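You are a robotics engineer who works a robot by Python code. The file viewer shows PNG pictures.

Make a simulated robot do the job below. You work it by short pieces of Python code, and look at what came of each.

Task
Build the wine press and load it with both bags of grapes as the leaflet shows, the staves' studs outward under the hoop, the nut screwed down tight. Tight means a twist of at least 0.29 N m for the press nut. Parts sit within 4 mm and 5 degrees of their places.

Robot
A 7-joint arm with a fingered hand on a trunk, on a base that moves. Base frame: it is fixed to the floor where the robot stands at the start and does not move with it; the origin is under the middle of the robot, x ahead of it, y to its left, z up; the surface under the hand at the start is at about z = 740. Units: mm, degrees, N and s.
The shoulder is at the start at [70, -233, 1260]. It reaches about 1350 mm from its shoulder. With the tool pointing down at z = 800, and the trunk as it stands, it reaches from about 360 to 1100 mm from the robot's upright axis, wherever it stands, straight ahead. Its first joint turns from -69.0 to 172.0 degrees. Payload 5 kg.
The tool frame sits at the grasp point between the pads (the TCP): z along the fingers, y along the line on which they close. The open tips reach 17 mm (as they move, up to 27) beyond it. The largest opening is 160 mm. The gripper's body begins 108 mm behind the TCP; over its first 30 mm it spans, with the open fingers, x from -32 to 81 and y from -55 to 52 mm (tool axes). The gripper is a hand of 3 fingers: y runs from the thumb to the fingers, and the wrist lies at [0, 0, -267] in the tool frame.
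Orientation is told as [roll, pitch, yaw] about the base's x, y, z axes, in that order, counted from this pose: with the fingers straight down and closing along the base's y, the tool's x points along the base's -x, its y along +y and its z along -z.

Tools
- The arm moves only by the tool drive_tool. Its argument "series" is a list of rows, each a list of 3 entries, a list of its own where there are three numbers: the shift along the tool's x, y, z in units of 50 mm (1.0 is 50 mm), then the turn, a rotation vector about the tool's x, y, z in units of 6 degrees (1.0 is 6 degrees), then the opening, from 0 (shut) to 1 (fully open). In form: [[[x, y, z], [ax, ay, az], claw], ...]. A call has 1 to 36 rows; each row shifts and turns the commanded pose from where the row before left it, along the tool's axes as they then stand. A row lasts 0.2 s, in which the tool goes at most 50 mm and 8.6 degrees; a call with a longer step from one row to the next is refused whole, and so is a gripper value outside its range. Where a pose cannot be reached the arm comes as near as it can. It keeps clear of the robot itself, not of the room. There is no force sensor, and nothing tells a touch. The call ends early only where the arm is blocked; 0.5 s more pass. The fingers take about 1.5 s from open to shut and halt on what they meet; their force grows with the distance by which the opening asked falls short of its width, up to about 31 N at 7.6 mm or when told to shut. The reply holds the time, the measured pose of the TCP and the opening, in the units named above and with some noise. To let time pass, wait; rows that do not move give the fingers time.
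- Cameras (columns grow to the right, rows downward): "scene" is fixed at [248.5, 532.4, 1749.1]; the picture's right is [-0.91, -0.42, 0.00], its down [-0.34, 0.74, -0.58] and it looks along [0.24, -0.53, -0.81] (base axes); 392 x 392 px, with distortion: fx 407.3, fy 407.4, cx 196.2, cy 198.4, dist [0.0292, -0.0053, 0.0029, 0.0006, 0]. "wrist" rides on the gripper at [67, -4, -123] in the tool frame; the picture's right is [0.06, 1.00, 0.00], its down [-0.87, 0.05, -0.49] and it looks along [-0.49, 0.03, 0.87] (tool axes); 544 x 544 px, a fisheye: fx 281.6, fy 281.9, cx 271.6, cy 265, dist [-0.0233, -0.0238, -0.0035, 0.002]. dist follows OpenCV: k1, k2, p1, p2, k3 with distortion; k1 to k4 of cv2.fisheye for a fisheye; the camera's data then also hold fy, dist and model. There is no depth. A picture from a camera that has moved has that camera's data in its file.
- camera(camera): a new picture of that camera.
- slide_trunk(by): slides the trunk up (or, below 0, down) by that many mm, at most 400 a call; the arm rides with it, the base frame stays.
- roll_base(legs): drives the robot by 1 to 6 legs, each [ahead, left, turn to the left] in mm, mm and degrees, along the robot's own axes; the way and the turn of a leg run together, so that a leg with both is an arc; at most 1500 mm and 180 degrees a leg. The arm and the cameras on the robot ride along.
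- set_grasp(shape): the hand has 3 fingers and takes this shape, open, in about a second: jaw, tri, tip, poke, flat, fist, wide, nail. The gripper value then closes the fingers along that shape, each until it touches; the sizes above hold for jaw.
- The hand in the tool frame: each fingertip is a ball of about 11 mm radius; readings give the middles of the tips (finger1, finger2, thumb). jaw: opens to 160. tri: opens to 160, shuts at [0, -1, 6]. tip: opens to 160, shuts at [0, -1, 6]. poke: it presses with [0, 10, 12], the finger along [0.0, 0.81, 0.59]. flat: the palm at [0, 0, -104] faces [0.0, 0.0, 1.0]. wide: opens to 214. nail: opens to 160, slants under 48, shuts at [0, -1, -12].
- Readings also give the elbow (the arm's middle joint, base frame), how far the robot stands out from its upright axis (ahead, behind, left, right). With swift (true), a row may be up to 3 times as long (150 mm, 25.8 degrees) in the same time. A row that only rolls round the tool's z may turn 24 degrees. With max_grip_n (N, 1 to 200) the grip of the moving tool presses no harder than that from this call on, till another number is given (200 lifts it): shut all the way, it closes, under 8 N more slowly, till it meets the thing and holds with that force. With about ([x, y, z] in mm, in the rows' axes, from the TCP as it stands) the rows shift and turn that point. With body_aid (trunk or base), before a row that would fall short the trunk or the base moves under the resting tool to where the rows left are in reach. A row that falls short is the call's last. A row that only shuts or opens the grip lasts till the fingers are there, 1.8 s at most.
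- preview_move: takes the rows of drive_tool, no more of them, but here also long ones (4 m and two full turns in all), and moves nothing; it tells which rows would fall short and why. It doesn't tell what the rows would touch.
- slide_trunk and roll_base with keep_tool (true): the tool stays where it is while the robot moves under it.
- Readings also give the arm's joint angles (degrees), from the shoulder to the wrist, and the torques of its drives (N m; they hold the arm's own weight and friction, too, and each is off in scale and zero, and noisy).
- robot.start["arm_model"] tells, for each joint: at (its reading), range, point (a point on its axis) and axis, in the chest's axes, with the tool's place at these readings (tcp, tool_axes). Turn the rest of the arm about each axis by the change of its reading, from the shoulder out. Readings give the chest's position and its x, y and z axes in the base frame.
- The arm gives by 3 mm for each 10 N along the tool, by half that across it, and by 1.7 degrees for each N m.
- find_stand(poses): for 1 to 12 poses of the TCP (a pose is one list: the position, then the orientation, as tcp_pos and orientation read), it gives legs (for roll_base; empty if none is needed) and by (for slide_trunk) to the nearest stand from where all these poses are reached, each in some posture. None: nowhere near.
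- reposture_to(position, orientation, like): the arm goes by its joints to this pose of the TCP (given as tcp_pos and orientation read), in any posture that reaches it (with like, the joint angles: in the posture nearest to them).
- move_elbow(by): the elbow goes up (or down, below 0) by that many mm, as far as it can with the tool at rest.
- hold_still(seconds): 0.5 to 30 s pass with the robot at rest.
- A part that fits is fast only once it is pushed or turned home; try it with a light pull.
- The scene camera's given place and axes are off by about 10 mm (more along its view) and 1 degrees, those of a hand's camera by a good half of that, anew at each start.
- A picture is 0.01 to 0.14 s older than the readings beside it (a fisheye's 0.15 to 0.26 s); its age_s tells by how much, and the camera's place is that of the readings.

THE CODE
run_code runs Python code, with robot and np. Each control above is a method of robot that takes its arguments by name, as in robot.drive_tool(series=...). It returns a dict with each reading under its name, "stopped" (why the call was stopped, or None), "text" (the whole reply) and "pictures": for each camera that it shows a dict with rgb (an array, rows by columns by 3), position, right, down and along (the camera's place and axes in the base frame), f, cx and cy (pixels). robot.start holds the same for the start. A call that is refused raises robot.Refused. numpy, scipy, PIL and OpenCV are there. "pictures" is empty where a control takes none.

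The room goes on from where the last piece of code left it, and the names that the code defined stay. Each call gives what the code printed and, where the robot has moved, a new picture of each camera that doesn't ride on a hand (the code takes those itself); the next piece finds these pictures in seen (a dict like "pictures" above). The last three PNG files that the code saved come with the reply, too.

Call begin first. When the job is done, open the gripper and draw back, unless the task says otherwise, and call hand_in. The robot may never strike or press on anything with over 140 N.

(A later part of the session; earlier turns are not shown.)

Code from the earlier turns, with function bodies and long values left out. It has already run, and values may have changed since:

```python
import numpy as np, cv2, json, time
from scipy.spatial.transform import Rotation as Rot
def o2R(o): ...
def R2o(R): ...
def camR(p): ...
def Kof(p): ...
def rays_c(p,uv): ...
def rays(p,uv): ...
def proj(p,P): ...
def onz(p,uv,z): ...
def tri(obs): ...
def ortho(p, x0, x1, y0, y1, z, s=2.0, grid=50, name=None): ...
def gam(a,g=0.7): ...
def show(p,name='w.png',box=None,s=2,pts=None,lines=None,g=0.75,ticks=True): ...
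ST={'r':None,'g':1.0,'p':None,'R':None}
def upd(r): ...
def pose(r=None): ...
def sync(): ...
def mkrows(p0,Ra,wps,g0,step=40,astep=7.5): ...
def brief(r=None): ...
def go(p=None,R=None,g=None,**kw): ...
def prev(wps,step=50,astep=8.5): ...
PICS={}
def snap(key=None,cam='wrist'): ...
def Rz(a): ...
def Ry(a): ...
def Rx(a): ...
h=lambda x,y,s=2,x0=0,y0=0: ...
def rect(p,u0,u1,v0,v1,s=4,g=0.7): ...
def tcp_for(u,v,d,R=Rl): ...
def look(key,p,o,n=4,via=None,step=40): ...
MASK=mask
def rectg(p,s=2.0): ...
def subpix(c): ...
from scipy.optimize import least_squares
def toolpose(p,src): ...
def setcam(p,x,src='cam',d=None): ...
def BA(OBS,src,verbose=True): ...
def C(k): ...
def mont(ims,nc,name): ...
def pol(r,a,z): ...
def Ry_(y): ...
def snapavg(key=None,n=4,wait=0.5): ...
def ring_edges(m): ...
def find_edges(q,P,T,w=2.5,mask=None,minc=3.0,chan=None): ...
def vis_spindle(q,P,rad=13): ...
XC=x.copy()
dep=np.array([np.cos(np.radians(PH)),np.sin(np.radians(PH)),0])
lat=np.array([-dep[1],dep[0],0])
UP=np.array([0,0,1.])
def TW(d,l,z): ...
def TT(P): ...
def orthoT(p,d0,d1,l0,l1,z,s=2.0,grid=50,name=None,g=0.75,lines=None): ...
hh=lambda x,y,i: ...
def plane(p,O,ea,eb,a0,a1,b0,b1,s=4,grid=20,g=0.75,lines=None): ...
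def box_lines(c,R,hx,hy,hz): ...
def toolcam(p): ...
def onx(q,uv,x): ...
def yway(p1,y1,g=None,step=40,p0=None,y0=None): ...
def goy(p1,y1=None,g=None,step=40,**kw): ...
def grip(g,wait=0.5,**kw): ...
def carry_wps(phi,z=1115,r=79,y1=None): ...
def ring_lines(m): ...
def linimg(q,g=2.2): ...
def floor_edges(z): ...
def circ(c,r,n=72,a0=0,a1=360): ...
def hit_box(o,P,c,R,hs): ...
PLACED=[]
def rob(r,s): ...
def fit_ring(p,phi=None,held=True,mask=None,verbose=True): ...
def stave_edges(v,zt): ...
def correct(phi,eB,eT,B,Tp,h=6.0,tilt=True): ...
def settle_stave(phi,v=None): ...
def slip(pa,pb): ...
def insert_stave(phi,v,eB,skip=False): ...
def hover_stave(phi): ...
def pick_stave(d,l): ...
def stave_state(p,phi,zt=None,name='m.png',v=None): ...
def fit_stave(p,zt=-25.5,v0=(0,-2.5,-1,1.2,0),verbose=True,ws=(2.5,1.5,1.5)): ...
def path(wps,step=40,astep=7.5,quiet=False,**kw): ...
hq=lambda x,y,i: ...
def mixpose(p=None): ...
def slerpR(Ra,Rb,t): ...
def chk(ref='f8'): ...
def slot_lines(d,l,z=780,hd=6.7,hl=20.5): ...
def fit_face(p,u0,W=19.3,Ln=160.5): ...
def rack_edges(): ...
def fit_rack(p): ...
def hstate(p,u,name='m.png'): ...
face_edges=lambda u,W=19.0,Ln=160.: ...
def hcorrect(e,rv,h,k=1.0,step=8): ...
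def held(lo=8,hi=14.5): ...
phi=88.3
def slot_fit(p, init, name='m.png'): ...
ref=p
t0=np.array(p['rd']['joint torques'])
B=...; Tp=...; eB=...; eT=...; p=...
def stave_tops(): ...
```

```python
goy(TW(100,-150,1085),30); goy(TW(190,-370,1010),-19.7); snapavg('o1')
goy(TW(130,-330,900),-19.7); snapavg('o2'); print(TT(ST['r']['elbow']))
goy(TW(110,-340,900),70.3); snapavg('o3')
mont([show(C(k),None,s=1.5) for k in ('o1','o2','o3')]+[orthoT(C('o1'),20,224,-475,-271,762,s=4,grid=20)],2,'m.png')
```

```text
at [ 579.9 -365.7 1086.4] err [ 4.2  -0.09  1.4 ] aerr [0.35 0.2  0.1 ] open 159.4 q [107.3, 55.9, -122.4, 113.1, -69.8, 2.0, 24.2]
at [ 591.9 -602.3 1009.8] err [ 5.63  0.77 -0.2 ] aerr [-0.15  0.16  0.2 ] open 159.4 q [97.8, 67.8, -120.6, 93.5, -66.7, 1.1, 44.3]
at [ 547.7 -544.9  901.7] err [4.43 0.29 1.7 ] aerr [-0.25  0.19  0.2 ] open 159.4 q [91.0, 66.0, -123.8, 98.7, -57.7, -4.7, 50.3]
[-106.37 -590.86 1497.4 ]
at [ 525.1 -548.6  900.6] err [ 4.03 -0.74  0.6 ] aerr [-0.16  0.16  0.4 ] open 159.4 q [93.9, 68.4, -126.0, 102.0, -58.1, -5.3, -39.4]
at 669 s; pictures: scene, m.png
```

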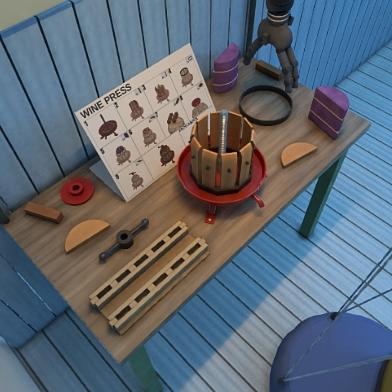

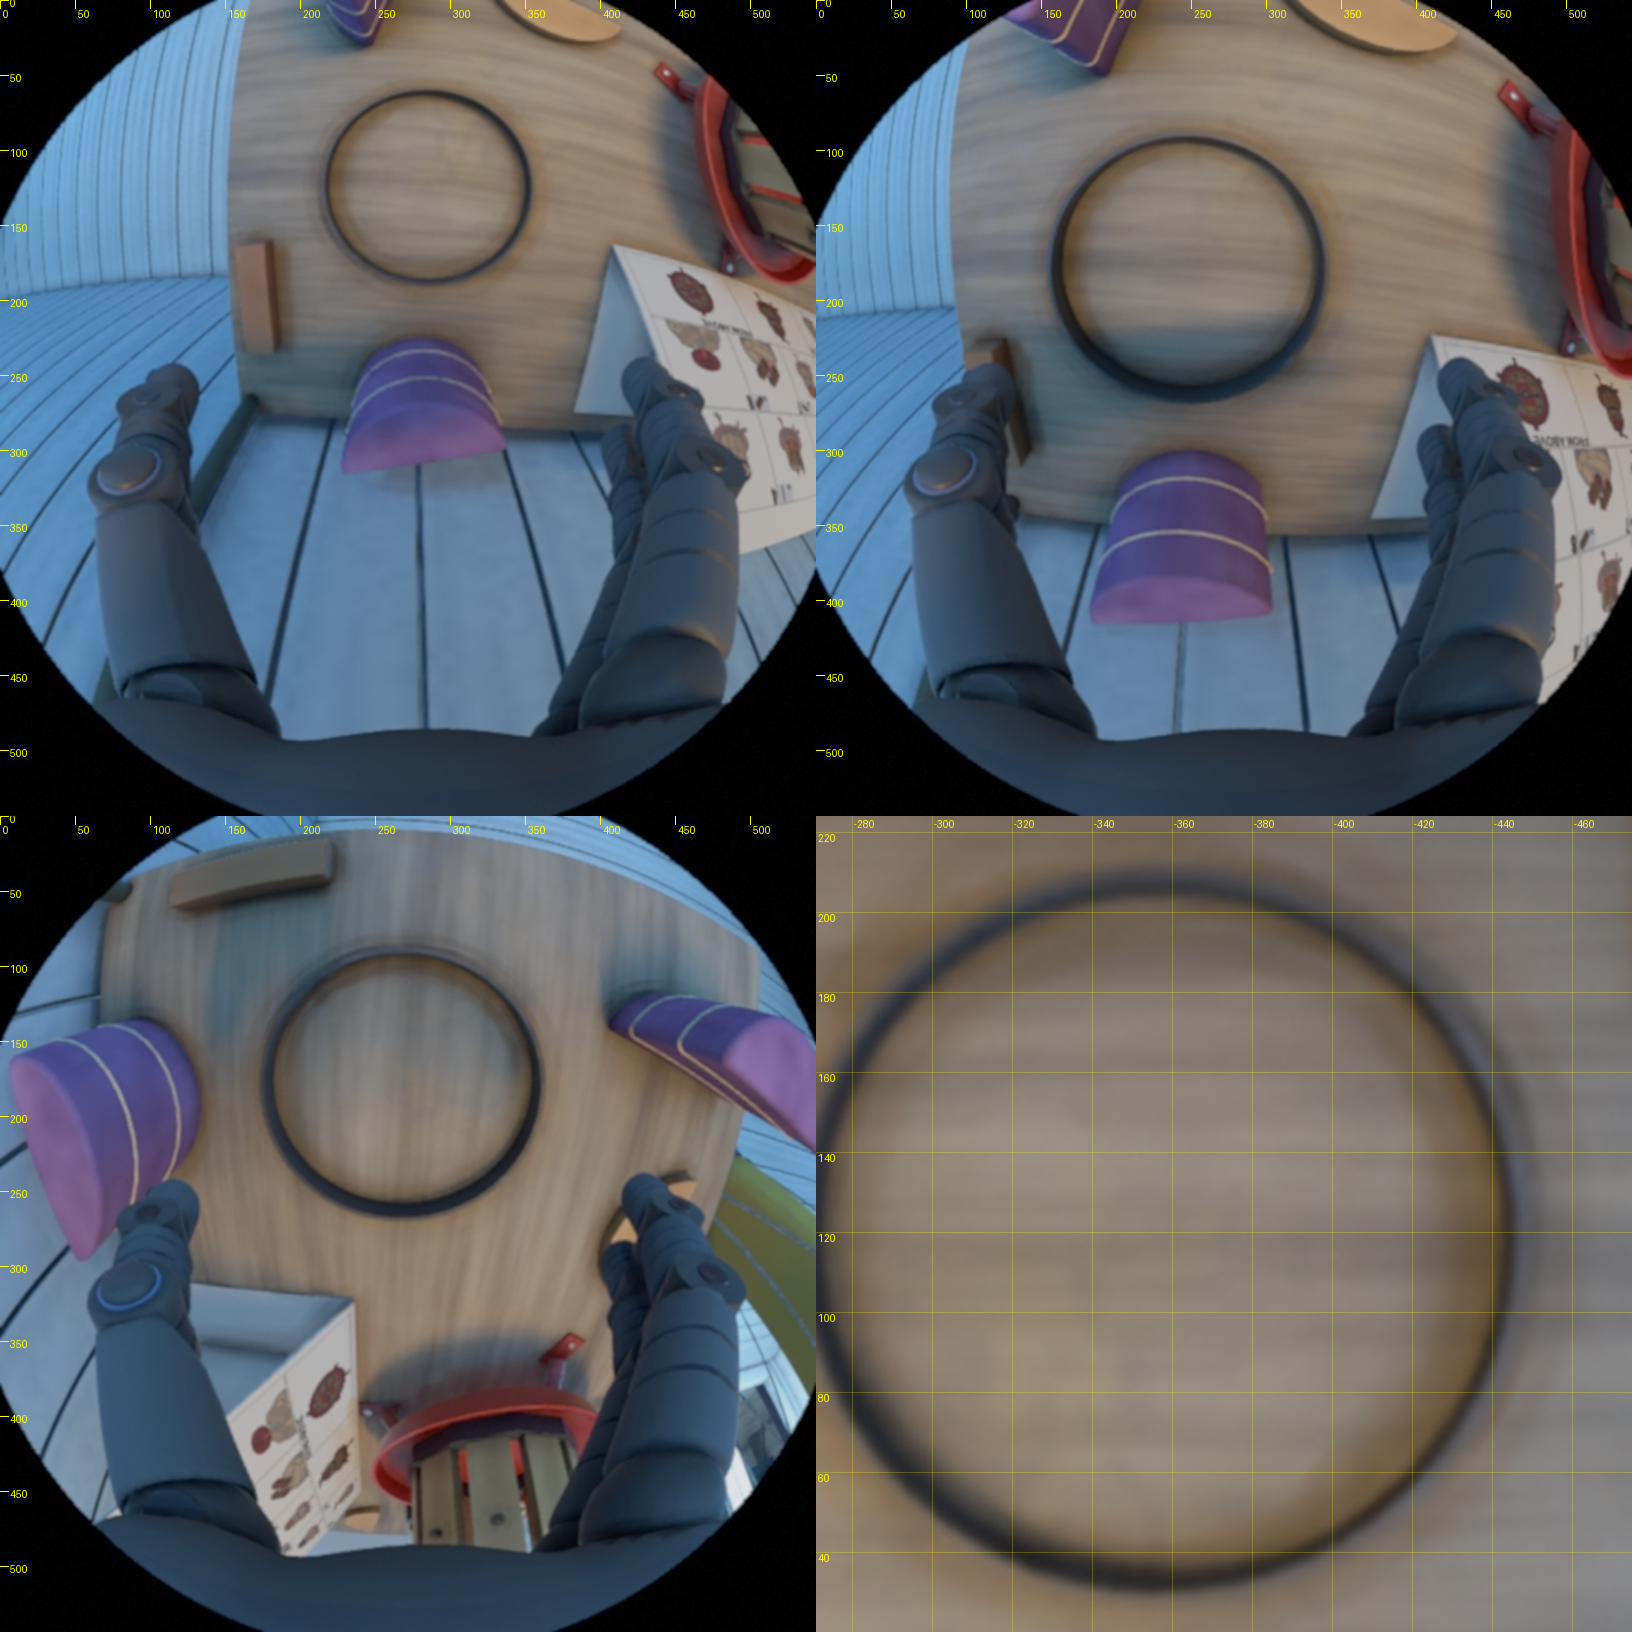

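```python
def hoop_model(u,q):
    cx,cy,ri,ro,H,z0=u; a=np.radians(np.arange(0,360,5)); n=np.c_[np.cos(a),np.sin(a),0*a]; T=np.c_[-np.sin(a),np.cos(a),0*a]; c=np.array([cx,cy,0])
    facing=((q['position']-(c+89*n))*n).sum(1)>0
    Po=c+ro*n; Po[:,2]=np.where(facing,z0,z0+H); Pi=c+ri*n; Pi[:,2]=np.where(facing,z0+H,z0)
    return np.r_[Po,Pi],np.r_[T,T]
c0=TW(121,-357,0); u=np.array([c0[0],c0[1],88,91,20,740]); ks=['o1','o2','o3','b2','b3','b4']; dd=np.zeros((6,3))
for w in (3,2,1.5):
    EO=[]
    for i,k in enumerate(ks):
        q=setcam(PICS[k],XC,'mix',np.r_[dd[i],0,0,0]); P,T=hoop_model(u,q); e,n,ok,g=find_edges(q,P,T,w,MASK,5,chan=linimg(q)); EO.append((e,n,ok))
    def f(x):
        r=[]
        for i,k in enumerate(ks):
            q=setcam(PICS[k],XC,'mix',np.r_[x[6+3*i:9+3*i],0,0,0]); e,n,ok=EO[i]; r.append(rob(np.sum((proj(q,hoop_model(x[:6],q)[0])-e)*n,1)[ok],.5))
        return np.r_[np.concatenate(r),x[6:]/1.0*0.6,(x[5]-740)*2]
    s=least_squares(f,np.r_[u,dd.ravel()]); u=s.x[:6]; dd=s.x[6:].reshape(6,3)
print(u,TT([u[0],u[1],0]),np.median(np.abs(s.fun))); print(dd)
HOOP=u.copy()
goy(TW(121,-357,900),-19.7)
r=upd(robot.set_grasp(shape='wide')); ST['g']=1.0; print(r['text'])
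for g in (0.95,0.9,0.85,0.8): grip(g)
grip(1.0)
p=snapavg('o4'); show(C(p),'w.png')
```

```text
[ 525.34 -566.76   87.59   91.1    23.73  740.02] [ 120.39 -356.35    0.  ] 0.3006245840310401
[[-0.51  0.39 -0.04]
 [-0.91  1.29 -0.49]
 [-0.48 -1.02 -0.32]
 [ 0.09  0.02  0.71]
 [ 0.29 -0.18 -0.05]
 [ 1.51 -0.51 -0.06]]
at [ 529.1 -568.5  901. ] err [ 3.41 -0.93  1.  ] aerr [-0.34  0.23  0.1 ] open 159.4 q [86.7, 70.7, -115.2, 100.0, -62.6, -6.4, 47.3]
t: 673.0
tcp_pos: [529.1, -568.4, 901.1]
orientation: [-0.5, 0.0, -19.4]
opening: 213.5
shape: wide
fingertips: [[15.0, 118.3, -11.9], [-14.3, 117.8, -10.9], [1.3, -119.4, -16.1]]
joint angles: [86.7, 70.7, -115.2, 100.0, -62.6, -6.4, 47.1]
joint torques: [21.89, 1.5, 21.77, 3.35, -0.14, 0.49, -0.53]
elbow: [188.2, -729.4, 1464.8]
trunk travel left (down, up): [-886.0, 54.0]
robot x, y, heading: [-89.8, 30.0, -0.3]
stands out: [696.0, 280.0, 280.0, 849.0]
chest position: [-84.8, 17.5, 1495.7]
chest axes: [[1.0, -0.0082, -0.0034], [0.0083, 0.9999, 0.006], [0.0033, -0.006, 1.0]]
open 203.0 [[14.6, 111.0, -8.3], [-14.8, 111.1, -7.6], [0.4, -114.1, -10.0]] None
open 194.8 [[15.2, 105.9, -4.6], [-14.7, 106.9, -4.9], [0.3, -108.2, -6.2]] None
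open 180.4 [[15.3, 101.1, -0.2], [-15.3, 101.3, 0.0], [0.7, -103.5, -1.7]] None
open 170.6 [[15.8, 95.9, 3.1], [-15.0, 96.2, 3.2], [0.1, -97.9, 2.3]] None
open 213.5 [[15.2, 117.8, -10.7], [-15.1, 118.6, -11.5], [0.2, -119.1, -16.0]] None
at 682 s; pictures: scene, w.png
```

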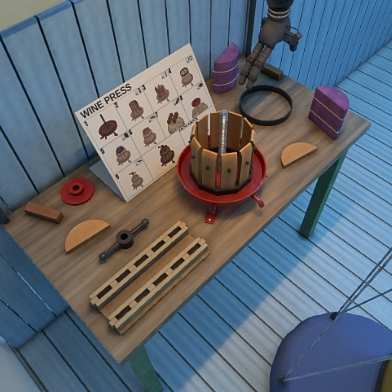

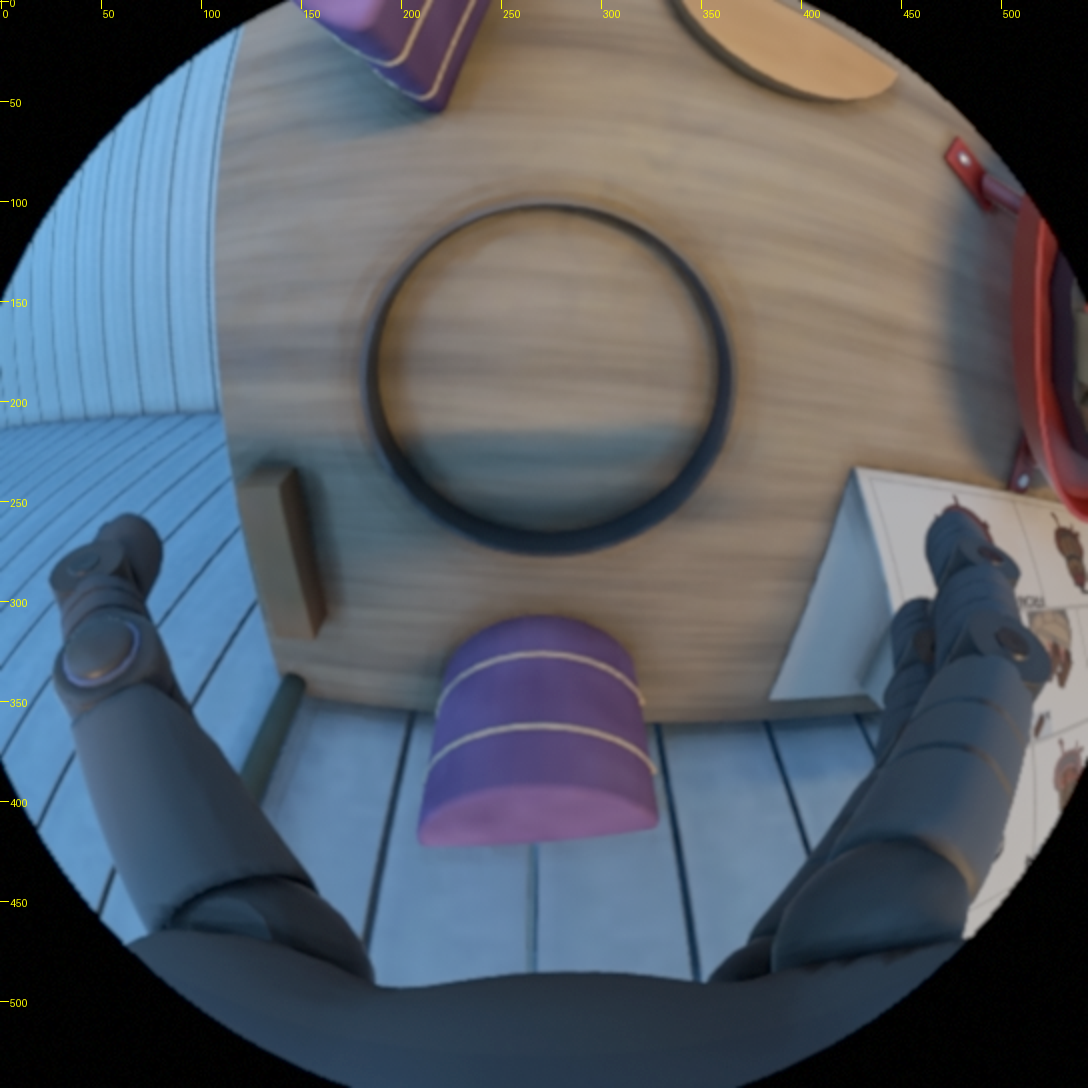

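```python
GW=214.
def hoop_fit(p,u,mask=None,zfix=True,ws=(4,2,1.5),cam=None):
    q=cam or C(p); u=u.copy()
    for w in ws:
        P,T=hoop_model(u,q); e,n,ok,g=find_edges(q,P,T,w,mask,5,chan=linimg(p))
        def mk(x): v=u.copy(); v[:2]=x[:2]; v[5]=x[2]; return v
        s=least_squares(lambda x:np.r_[rob(np.sum((proj(q,hoop_model(mk(x),q)[0])-e)*n,1)[ok],.5),(x[2]-u[5])*0.05],[u[0],u[1],u[5]]); u=mk(s.x)
    return u,np.median(np.abs(s.fun)),ok.sum()
MW=np.zeros((544,544),np.uint8); cv2.circle(MW,(272,265),285,255,-1); MW[240:,:125]=0; MW[240:,415:]=0; MW[470:]=0
uh,md,n=hoop_fit(p,HOOP,MW); t,R=mixpose(p); print(uh,md,n,'true-cmd',t-ST['p'])
off=t-ST['p']; tgt=np.array([uh[0],uh[1],800])+lat*1.0
goy(tgt-off,g=0.97,step=25)
p=snapavg('o5'); uh,md,n=hoop_fit(p,HOOP,MW); t,R=mixpose(p); print(uh,md,n,'hoop-tcp',R.T@(np.r_[uh[:2],uh[5]]-t),ST['r']['fingertips'],ST['r']['joint torques'])
show(C(p),'w.png',pts=hoop_model(uh,C(p))[0])
```

```text
[ 526.3  -567.9    87.59   91.1    23.73  740.66] 0.3631227633252227 90 true-cmd [ 3.69 -2.06  0.29]
at [ 525.1 -563.9  800.3] err [2.16 0.99 0.59] aerr [-0.44  0.26  0.3 ] open 209.1 q [78.3, 65.7, -117.8, 93.4, -52.1, -7.5, 45.5]
[ 526.68 -566.72   87.59   91.1    23.73  740.89] 0.32696866234864086 93 hoop-tcp [-1.55 -1.03 59.14] [[15.5, 114.0, -9.5], [-14.2, 115.6, -8.8], [0.4, -116.2, -13.2]] [23.64, 6.62, 19.19, 3.78, -0.19, 0.47, -0.43]
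at 684 s; pictures: scene, w.png
```

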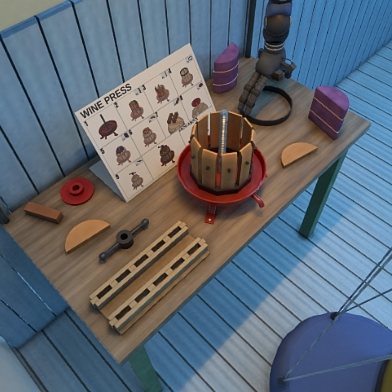

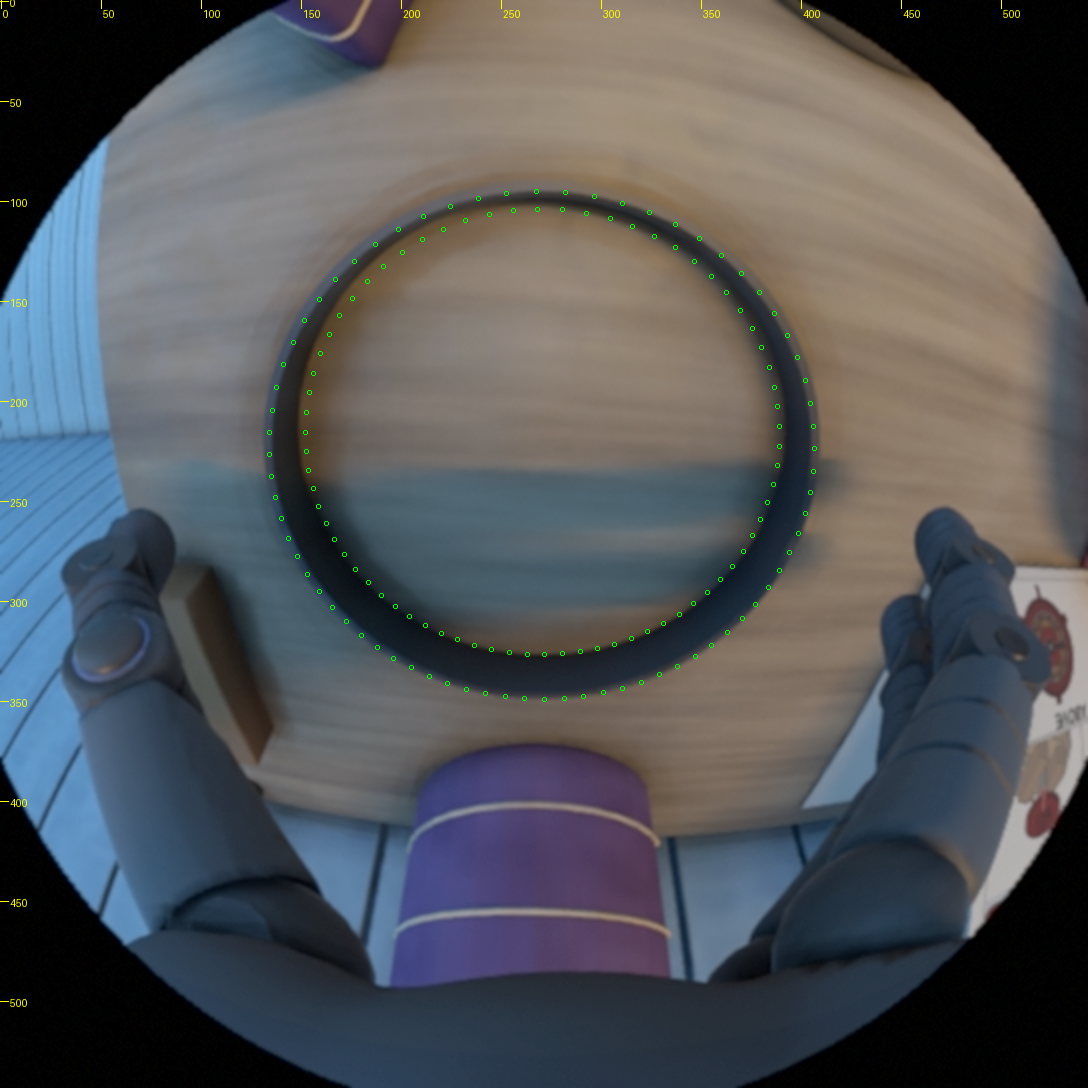

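```python
go(ST['p']+dep*1.5+UP*(753-t[2]),step=12)
p=snapavg('o6',2); t,R=mixpose(p); print(t,ST['r']['joint torques'])
for o in (192,186,181,177): grip(o/GW); print(ST['r']['joint torques'])
p=snapavg('o7',2); I1=show(p,None,s=1.4)
```

```text
at [ 527.1 -567.8  752. ] err [ 2.75 -2.4  -0.68] aerr [-0.44  0.26  0.3 ] open 209.1 q [73.9, 62.7, -118.3, 88.4, -47.5, -6.8, 44.2]
[ 527.64 -568.07  751.63] [23.7, 8.19, 17.62, 2.94, -0.16, 0.5, -0.46]
open 193.1 [[15.5, 106.0, -3.8], [-14.7, 105.9, -3.6], [0.6, -108.2, -6.3]] None
[23.85, 8.88, 17.79, 3.38, -0.09, 0.52, -0.47]
open 189.9 [[15.2, 101.2, -0.7], [-14.9, 99.7, -0.3], [-0.7, -101.4, -1.8]] None
[23.57, 7.84, 18.2, 3.52, 0.19, 0.75, -0.53]
open 187.5 [[14.7, 99.3, -1.2], [-15.2, 100.0, -0.6], [-0.7, -101.4, -1.8]] None
[22.83, 7.93, 17.46, 3.78, 0.44, 0.63, -0.49]
open 187.5 [[14.7, 99.3, -1.2], [-15.1, 100.6, 0.2], [-0.7, -101.4, -1.8]] None
[23.17, 7.47, 17.63, 4.04, 0.39, 0.71, -0.47]
at 691 s; pictures: scene
```

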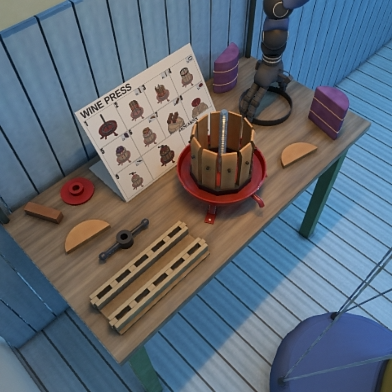

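```python
show(PICS['o7'],'w.png')
```

```text
at 691 s; pictures: w.png
```

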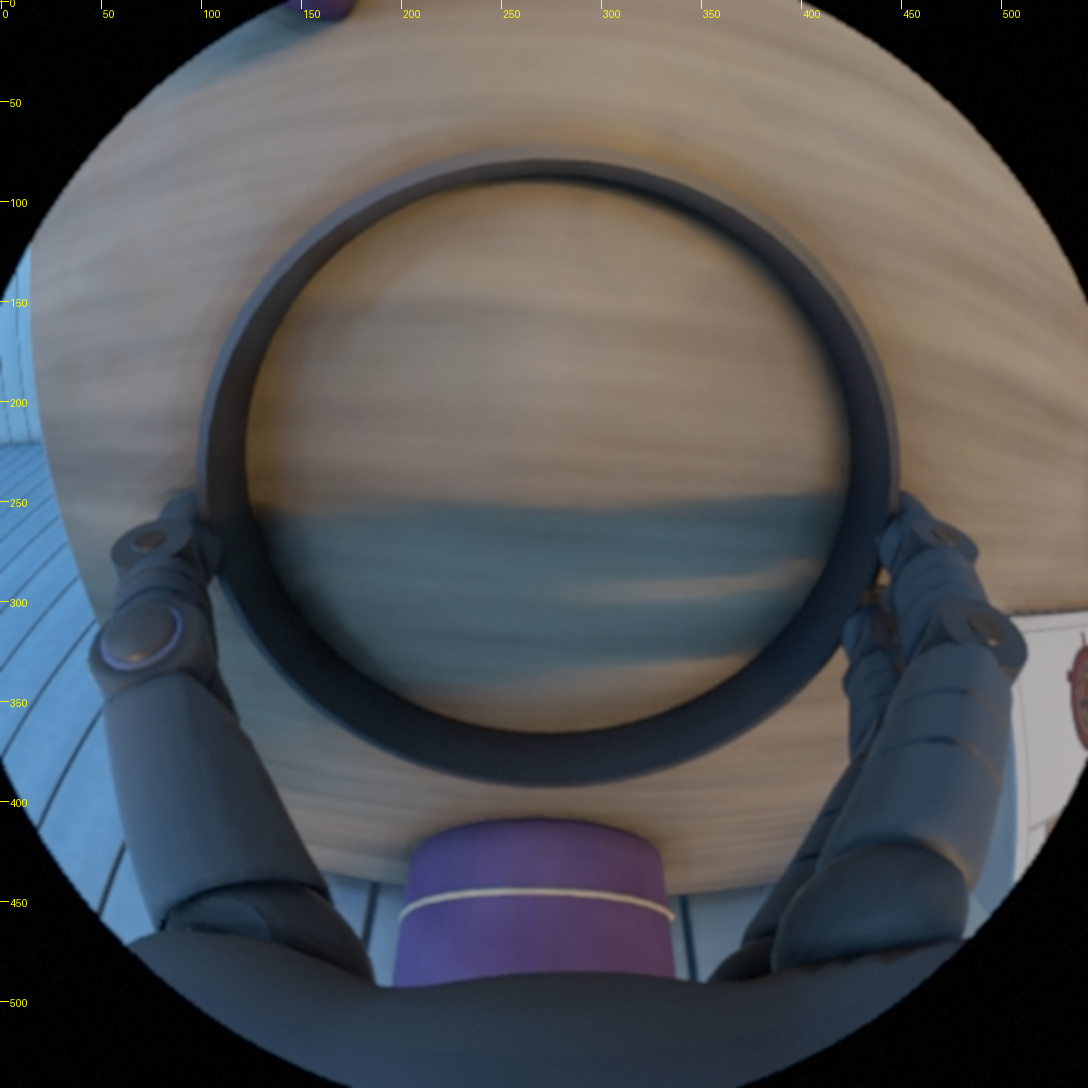

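```python
grip(182/GW)
def hoop_hand(p,u0,free=False):
    # hoop pose in the tool frame: centre of its bottom face, tilt about x and y; optional ri, ro, H
    q=toolcam(p); L=linimg(p); a=np.radians(np.arange(0,360,4)); a=a[np.abs(np.cos(a))>0.3]; n=np.c_[np.cos(a),np.sin(a),0*a]; T0=np.c_[-np.sin(a),np.cos(a),0*a]
    def model(u):
        Q=Rot.from_rotvec([u[3],u[4],0],degrees=True).as_matrix(); ri,ro,H=u[5:8]
        P=np.r_[ri*n,ro*n-[0,0,H],ri*n-[0,0,H]]; return u[:3]+P@Q.T,np.r_[T0,T0,T0]@Q.T
    u0=np.array(u0,float); u=u0.copy()
    for w in (3,1.5,1.2):
        P,T=model(u); e,nn,ok,g=find_edges(q,P,T,w,None,1.5,chan=L)
        s=least_squares(lambda x:np.r_[rob(np.sum((proj(q,model(x)[0])-e)*nn,1)[ok],.5),(x-u0)[:5]*0.05,(x-u0)[5:]*(np.array([1,.3,.3]) if free else 30)],u); u=s.x
    print('hoop in hand',u,np.median(np.abs(s.fun)).round(2),ok.sum()); return u,model(u)[0]
p=snapavg('o8',2); uH,P=hoop_hand(p,[0,0,11.6,0,0,89,92,22],True)
go(ST['p']+UP*20,step=5,quiet=True)
for i in range(3):
    p=snapavg('o9',2,wait=2); uH,P=hoop_hand(p,uH); print(ST['r']['opening'],ST['r']['fingertips'],ST['r']['joint torques'])
show(toolcam(p),'w.png',pts=P)
```

```text
open 189.3 [[15.7, 100.7, -0.8], [-14.8, 99.0, -0.5], [-0.7, -101.4, -1.8]] None
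hoop in hand [ 0.33 -0.69 12.89 -1.34  1.28 89.02 90.67 25.58] 0.23 130
hoop in hand [ 1.2  -0.29 12.94 -1.59  0.6  89.03 90.67 25.58] 0.21 141
187.8 [[15.3, 101.1, -0.7], [-15.1, 99.4, -1.2], [-0.5, -101.6, -1.7]] [24.92, 8.14, 20.02, 3.56, -0.21, 0.57, -0.51]
hoop in hand [ 2.32  0.81 12.41 -0.48 -0.04 89.03 90.67 25.58] 0.19 167
188.4 [[15.3, 101.1, -0.7], [-15.1, 99.4, -1.2], [-0.5, -101.6, -1.7]] [24.84, 8.04, 19.72, 3.53, -0.28, 0.52, -0.47]
hoop in hand [ 2.21  0.44 12.41 -0.25 -0.26 89.04 90.67 25.58] 0.18 165
187.8 [[14.1, 100.1, 0.3], [-14.8, 98.8, 0.1], [-0.5, -101.6, -1.7]] [24.86, 8.14, 19.9, 3.4, -0.21, 0.5, -0.47]
at 701 s; pictures: scene, w.png
```

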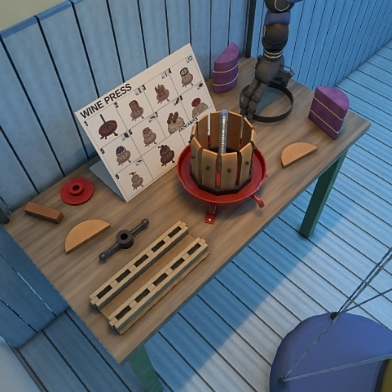

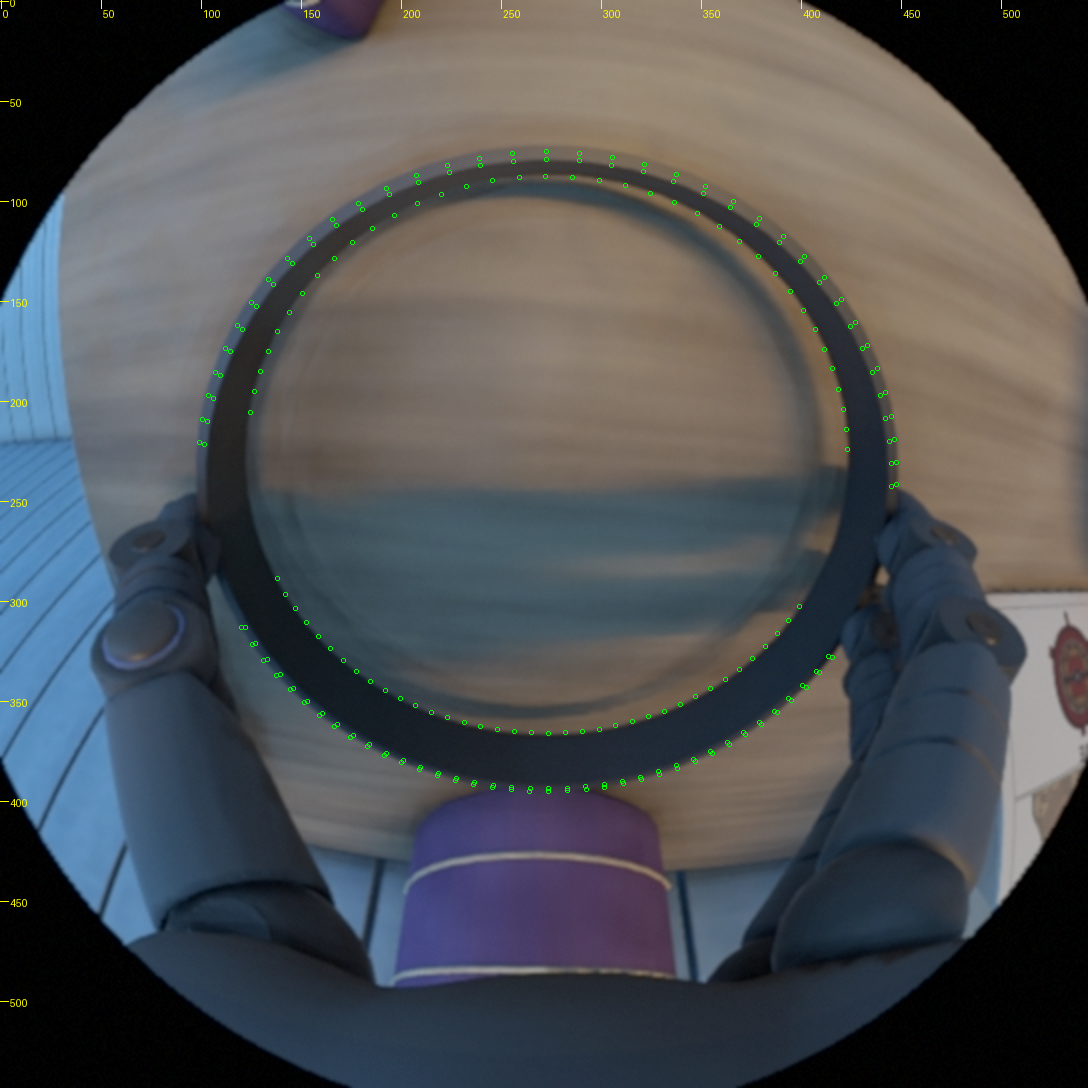

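```python
q=toolcam(p)
def f(x):
    cx,z,ri,ro,H=x; P=[[cx+ro,0,z-H],[cx+ri,0,z-H],[cx+ri,0,z],[cx-ri,0,z],[cx-ro,0,z-H]]
    pts=proj(q,P)[:,1]-[72.3,79.3,90.7,366.2,393.3]
    a=np.radians(np.linspace(0,360,721)); c=np.c_[cx+ri*np.cos(a),ri*np.sin(a),z+0*a]; uv=proj(q,c)
    c=np.c_[cx+ro*np.cos(a),ro*np.sin(a),z-H+0*a]; uv2=proj(q,c)
    return np.r_[pts,uv[:,0].max()-uv[:,0].min()-(424.5-122.7),uv2[:,0].max()-uv2[:,0].min()-(449.3-98),(z-12)*1]
s=least_squares(f,[0,12,89,92,22]); print(s.x,s.fun)
uH,P=hoop_hand(p,[s.x[0],0,s.x[1],0,0,*s.x[2:]],True)
show(toolcam(p),'w.png',pts=P)
p0=ST['p'].copy()
go([p0[0],p0[1],1085],step=20); p=snapavg('o10',2); uH,P=hoop_hand(p,uH); print(ST['r']['opening'],ST['r']['fingertips'])
```

```text
[ 2.07 12.   89.08 92.8  22.79] [ 0.35  1.77 -2.72 -0.07  0.44 -0.4   0.15  0.  ]
hoop in hand [ 2.45  0.35 12.6  -0.33 -0.59 89.09 92.27 24.13] 0.09 191
at [ 528.4 -566.1 1083.8] err [ 4.05 -0.7  -1.2 ] aerr [-0.28  0.1   0.3 ] open 188.2 q [98.7, 75.4, -108.9, 107.6, -79.6, -1.7, 50.6]
hoop in hand [ 2.58  0.75 13.07 -0.6  -0.14 89.09 92.27 24.14] 0.09 185
187.5 [[15.4, 99.6, -2.2], [-15.2, 99.7, -0.6], [-0.5, -101.6, -1.7]]
at 705 s; pictures: scene, w.png
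```

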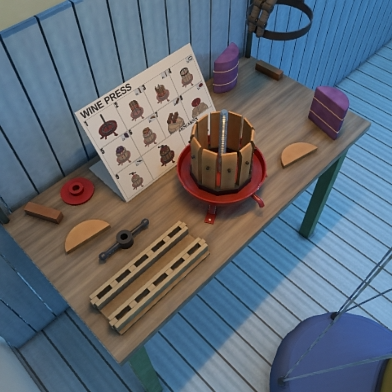

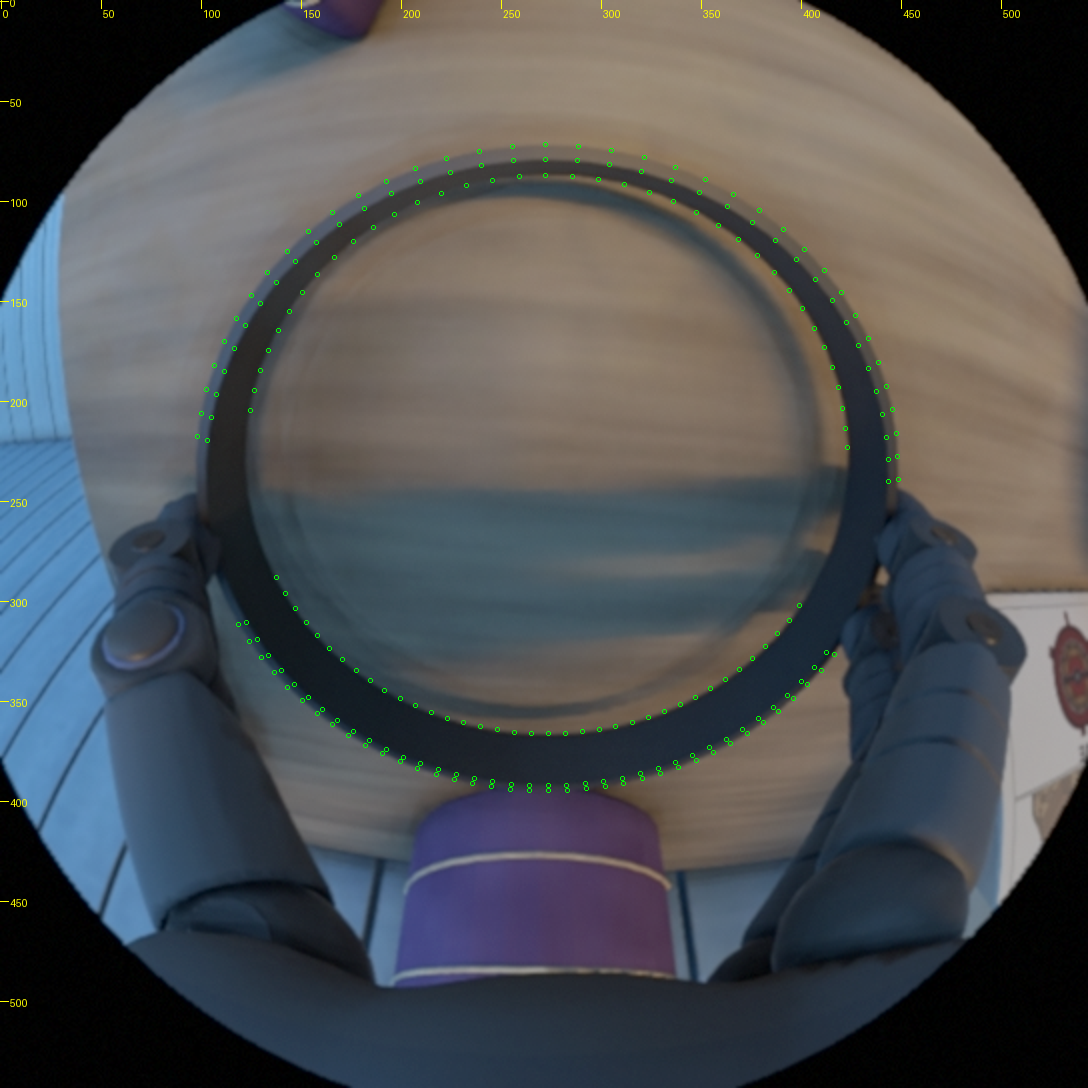

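```python
def tops_edges(z=970.):
    P=[];T=[]
    for a in PLACED:
        Q=Rz(a)
        for s in np.linspace(-15,15,5): P.append(pol(0,0,z)+Q@[73.5,s,0]); T.append(Q[:,1])
        for s in (-19.1,19.1):
            for r in (75,76.5): P.append(pol(0,0,z)+Q@[r,s,0]); T.append(Q[:,0])
    return np.array(P),np.array(T)
def fit_tops(p,mask,d=None,ws=(4,2.5,1.5)):
    d=np.zeros(6) if d is None else d.copy(); L=linimg(p); P,T=tops_edges()
    for w in ws:
        q=setcam(p,XC,'mix',d); e,n,ok,g=find_edges(q,P,T,w,mask,5,chan=L); ok&=vis_spindle(q,P)
        s=least_squares(lambda u:np.r_[rob(np.sum((proj(setcam(p,XC,'mix',u),P)-e)*n,1),.7)[ok],u[:3]/1.5*0.8,u[3:]/0.1*0.8],d); d=s.x
    t,R=toolpose(p,'mix'); print('tops d',d[:3],ok.sum(),np.median(np.abs(s.fun)).round(2))
    return t+d[:3],Rot.from_rotvec(d[3:],degrees=True).as_matrix()@R,setcam(p,XC,'mix',d)
tg=TW(2.5,-0.7,1085)-np.array([2.5,0,0])
prev([(TW(60,-180,1085),None),(tg,None),(tg-UP*150,None)])
path([(TW(60,-180,1085),None),(tg,None)],step=20)
go(tg-UP*85,step=12)
p=snapavg('o11',3); uH,P=hoop_hand(p,uH); t,R,q=fit_tops(p,MW); print('hoop bottom centre',TT(t+R@uH[:3]),'tilt',(R@Rot.from_rotvec([uH[3],uH[4],0],degrees=True).as_matrix())[:,2]*57.3)
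show(q,'w.png',pts=tops_edges()[0])
```

```text
every row is in reach
fingertips at the last pose, as now bent (base frame): [[553.0, -94.0, 934.0], [581.0, -104.0, 933.0], [499.0, -289.0, 936.0]]
at [ 534.5 -193.  1082. ] err [ 2.76 -0.82 -3.  ] aerr [-0.15  0.48  0.2 ] open 188.4 q [102.2, 43.0, -115.7, 121.8, -71.0, -1.3, 95.6]
at [ 532.7 -194.9  997.2] err [ 0.96 -2.72 -2.8 ] aerr [0.04 0.41 0.1 ] open 187.1 q [95.2, 41.6, -118.5, 118.0, -66.2, -7.9, 92.7]
hoop in hand [ 2.43  0.42 13.67 -0.48 -0.58 89.09 92.27 24.14] 0.08 184
tops d [-0.67 -0.12  1.46] 71 0.27
hoop bottom centre [ -0.14  -3.17 985.26] tilt [  0.37   0.21 -57.3 ]
at 712 s; pictures: scene, w.png
```

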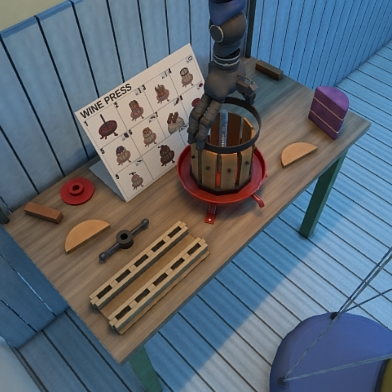

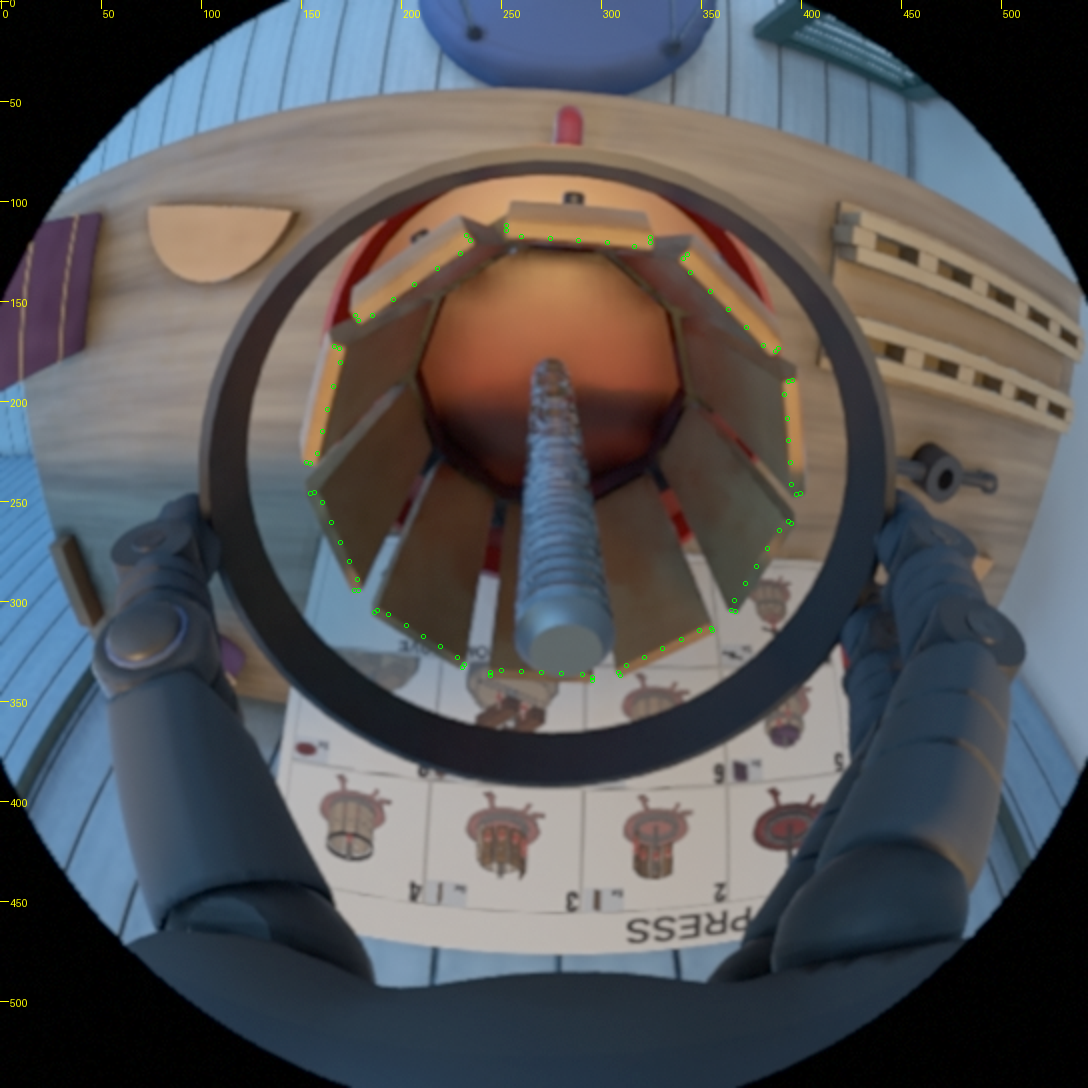

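```python
c=TT(t+R@uH[:3]); t0=np.array(p['rd']['joint torques'])
for zb in (974,962,952,944):
    go(ST['p']-dep*c[0]*.9-lat*c[1]*.9+UP*(zb-c[2]),step=5,quiet=True)
    p=snapavg('o12',2); uH,P=hoop_hand(p,uH); t,R,q=fit_tops(p,MW); c=TT(t+R@uH[:3]); dt=np.array(p['rd']['joint torques'])-t0
    print(c,'dtq',dt[:6])
    if dt[0]<-3 or abs(dt[4])>1 or abs(dt[5])>1: print('contact'); break
show(q,'w.png',pts=tops_edges()[0])
```

```text
hoop in hand [ 2.53  0.49 13.86 -0.47 -0.38 89.09 92.27 24.14] 0.09 183
tops d [ 0.21 -0.35  2.16] 68 0.3
[  0.07   0.12 974.23] dtq [-0.12 -0.64 -0.1   0.19 -0.24 -0.02]
hoop in hand [ 2.34  0.79 13.88 -0.49 -1.01 89.09 92.27 24.14] 0.08 178
tops d [ 0.1  -0.87  2.2 ] 67 0.36
[  0.04  -0.13 963.17] dtq [ 0.37 -0.12 -0.25  0.28 -0.06 -0.01]
hoop in hand [ 2.6   0.52 13.95 -0.46 -0.25 89.09 92.27 24.14] 0.09 162
tops d [ 0.12 -0.12  1.74] 73 0.36
[ -0.08   0.75 951.01] dtq [ 0.21  0.73 -0.17  0.55 -0.13 -0.05]
hoop in hand [ 2.54  0.54 13.95 -0.48 -0.36 89.09 92.27 24.14] 0.11 155
tops d [ 0.1  -0.3   1.85] 67 0.33
[ -0.13  -0.57 943.97] dtq [ 0.75  0.84 -0.45  0.57 -0.09  0.09]
at 718 s; pictures: scene, w.png
```

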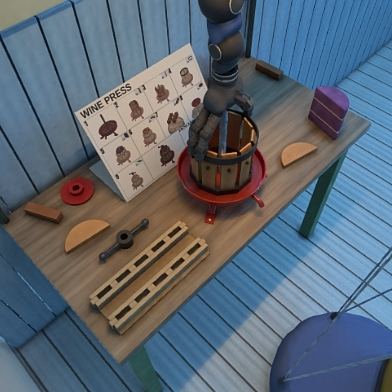

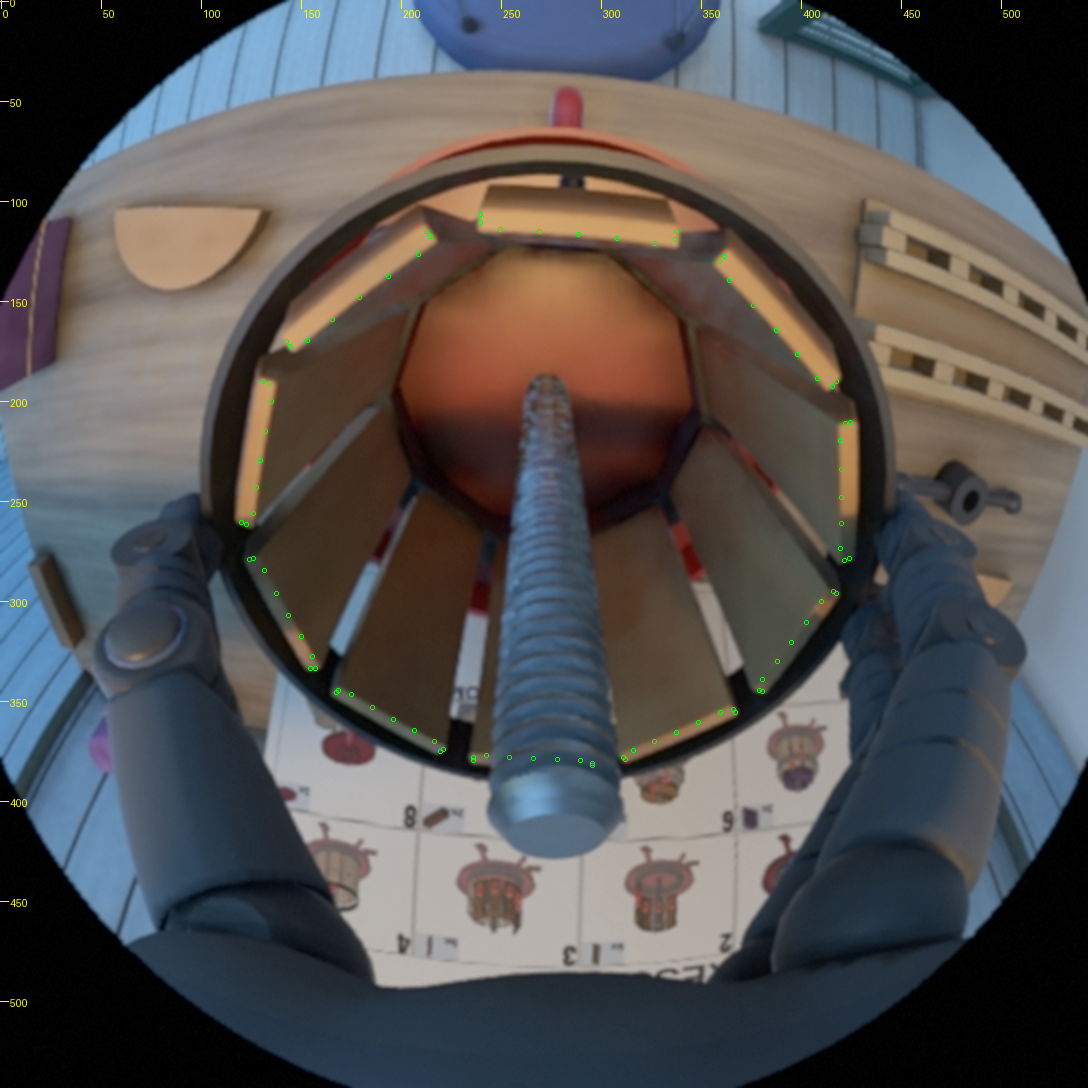

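```python
for zb in (937,932,928.5):
    go(ST['p']-dep*c[0]*.9-lat*c[1]*.9+UP*(zb-c[2]),step=4,quiet=True)
    p=snapavg('o12',2); uH,P=hoop_hand(p,uH); t,R,q=fit_tops(p,MW); c=TT(t+R@uH[:3]); dt=np.array(p['rd']['joint torques'])-t0
    print(c,'dtq',dt[:6],t[2])
    if dt[0]<-1.5 or abs(dt[4])>1 or abs(dt[5])>1: print('contact'); break
I1=show(q,None,s=1.4)
grip(190/GW); grip(194/GW); grip(205/GW)
p=snapavg('o13',2); mont([I1,show(p,None,s=1.4)],2,'w.png')
```

```text
hoop in hand [ 2.56  0.56 13.96 -0.5  -0.44 89.1  92.26 24.14] 0.11 159
tops d [-0.28 -0.49  1.97] 57 0.31
[ -0.38  -0.59 936.93] dtq [ 0.65  0.29 -0.35  0.62 -0.09  0.01] 950.8753818188204
hoop in hand [ 2.55  0.57 13.95 -0.59 -0.39 89.1  92.26 24.14] 0.16 140
tops d [ 0.38 -0.17  2.2 ] 58 0.27
[  0.28   0.36 931.71] dtq [ 0.35  0.8  -0.46  0.75 -0.11  0.  ] 945.6458988237844
hoop in hand [ 2.54  0.58 13.91 -0.4  -0.38 89.1  92.26 24.14] 0.15 121
tops d [ 0.79 -1.2   1.79] 56 0.29
[  0.24  -0.39 928.7 ] dtq [ 0.37  1.07 -0.43  0.9  -0.13  0.01] 942.5948580267923
open 191.5 [[15.4, 103.6, -1.9], [-15.1, 104.6, -2.9], [0.4, -105.6, -4.0]] None
open 194.8 [[14.9, 107.4, -5.5], [-15.1, 107.6, -5.3], [-0.1, -109.2, -5.8]] None
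open 206.5 [[15.5, 112.2, -8.5], [-15.3, 113.2, -9.0], [0.1, -115.2, -11.3]] None
at 726 s; pictures: scene, w.png
```

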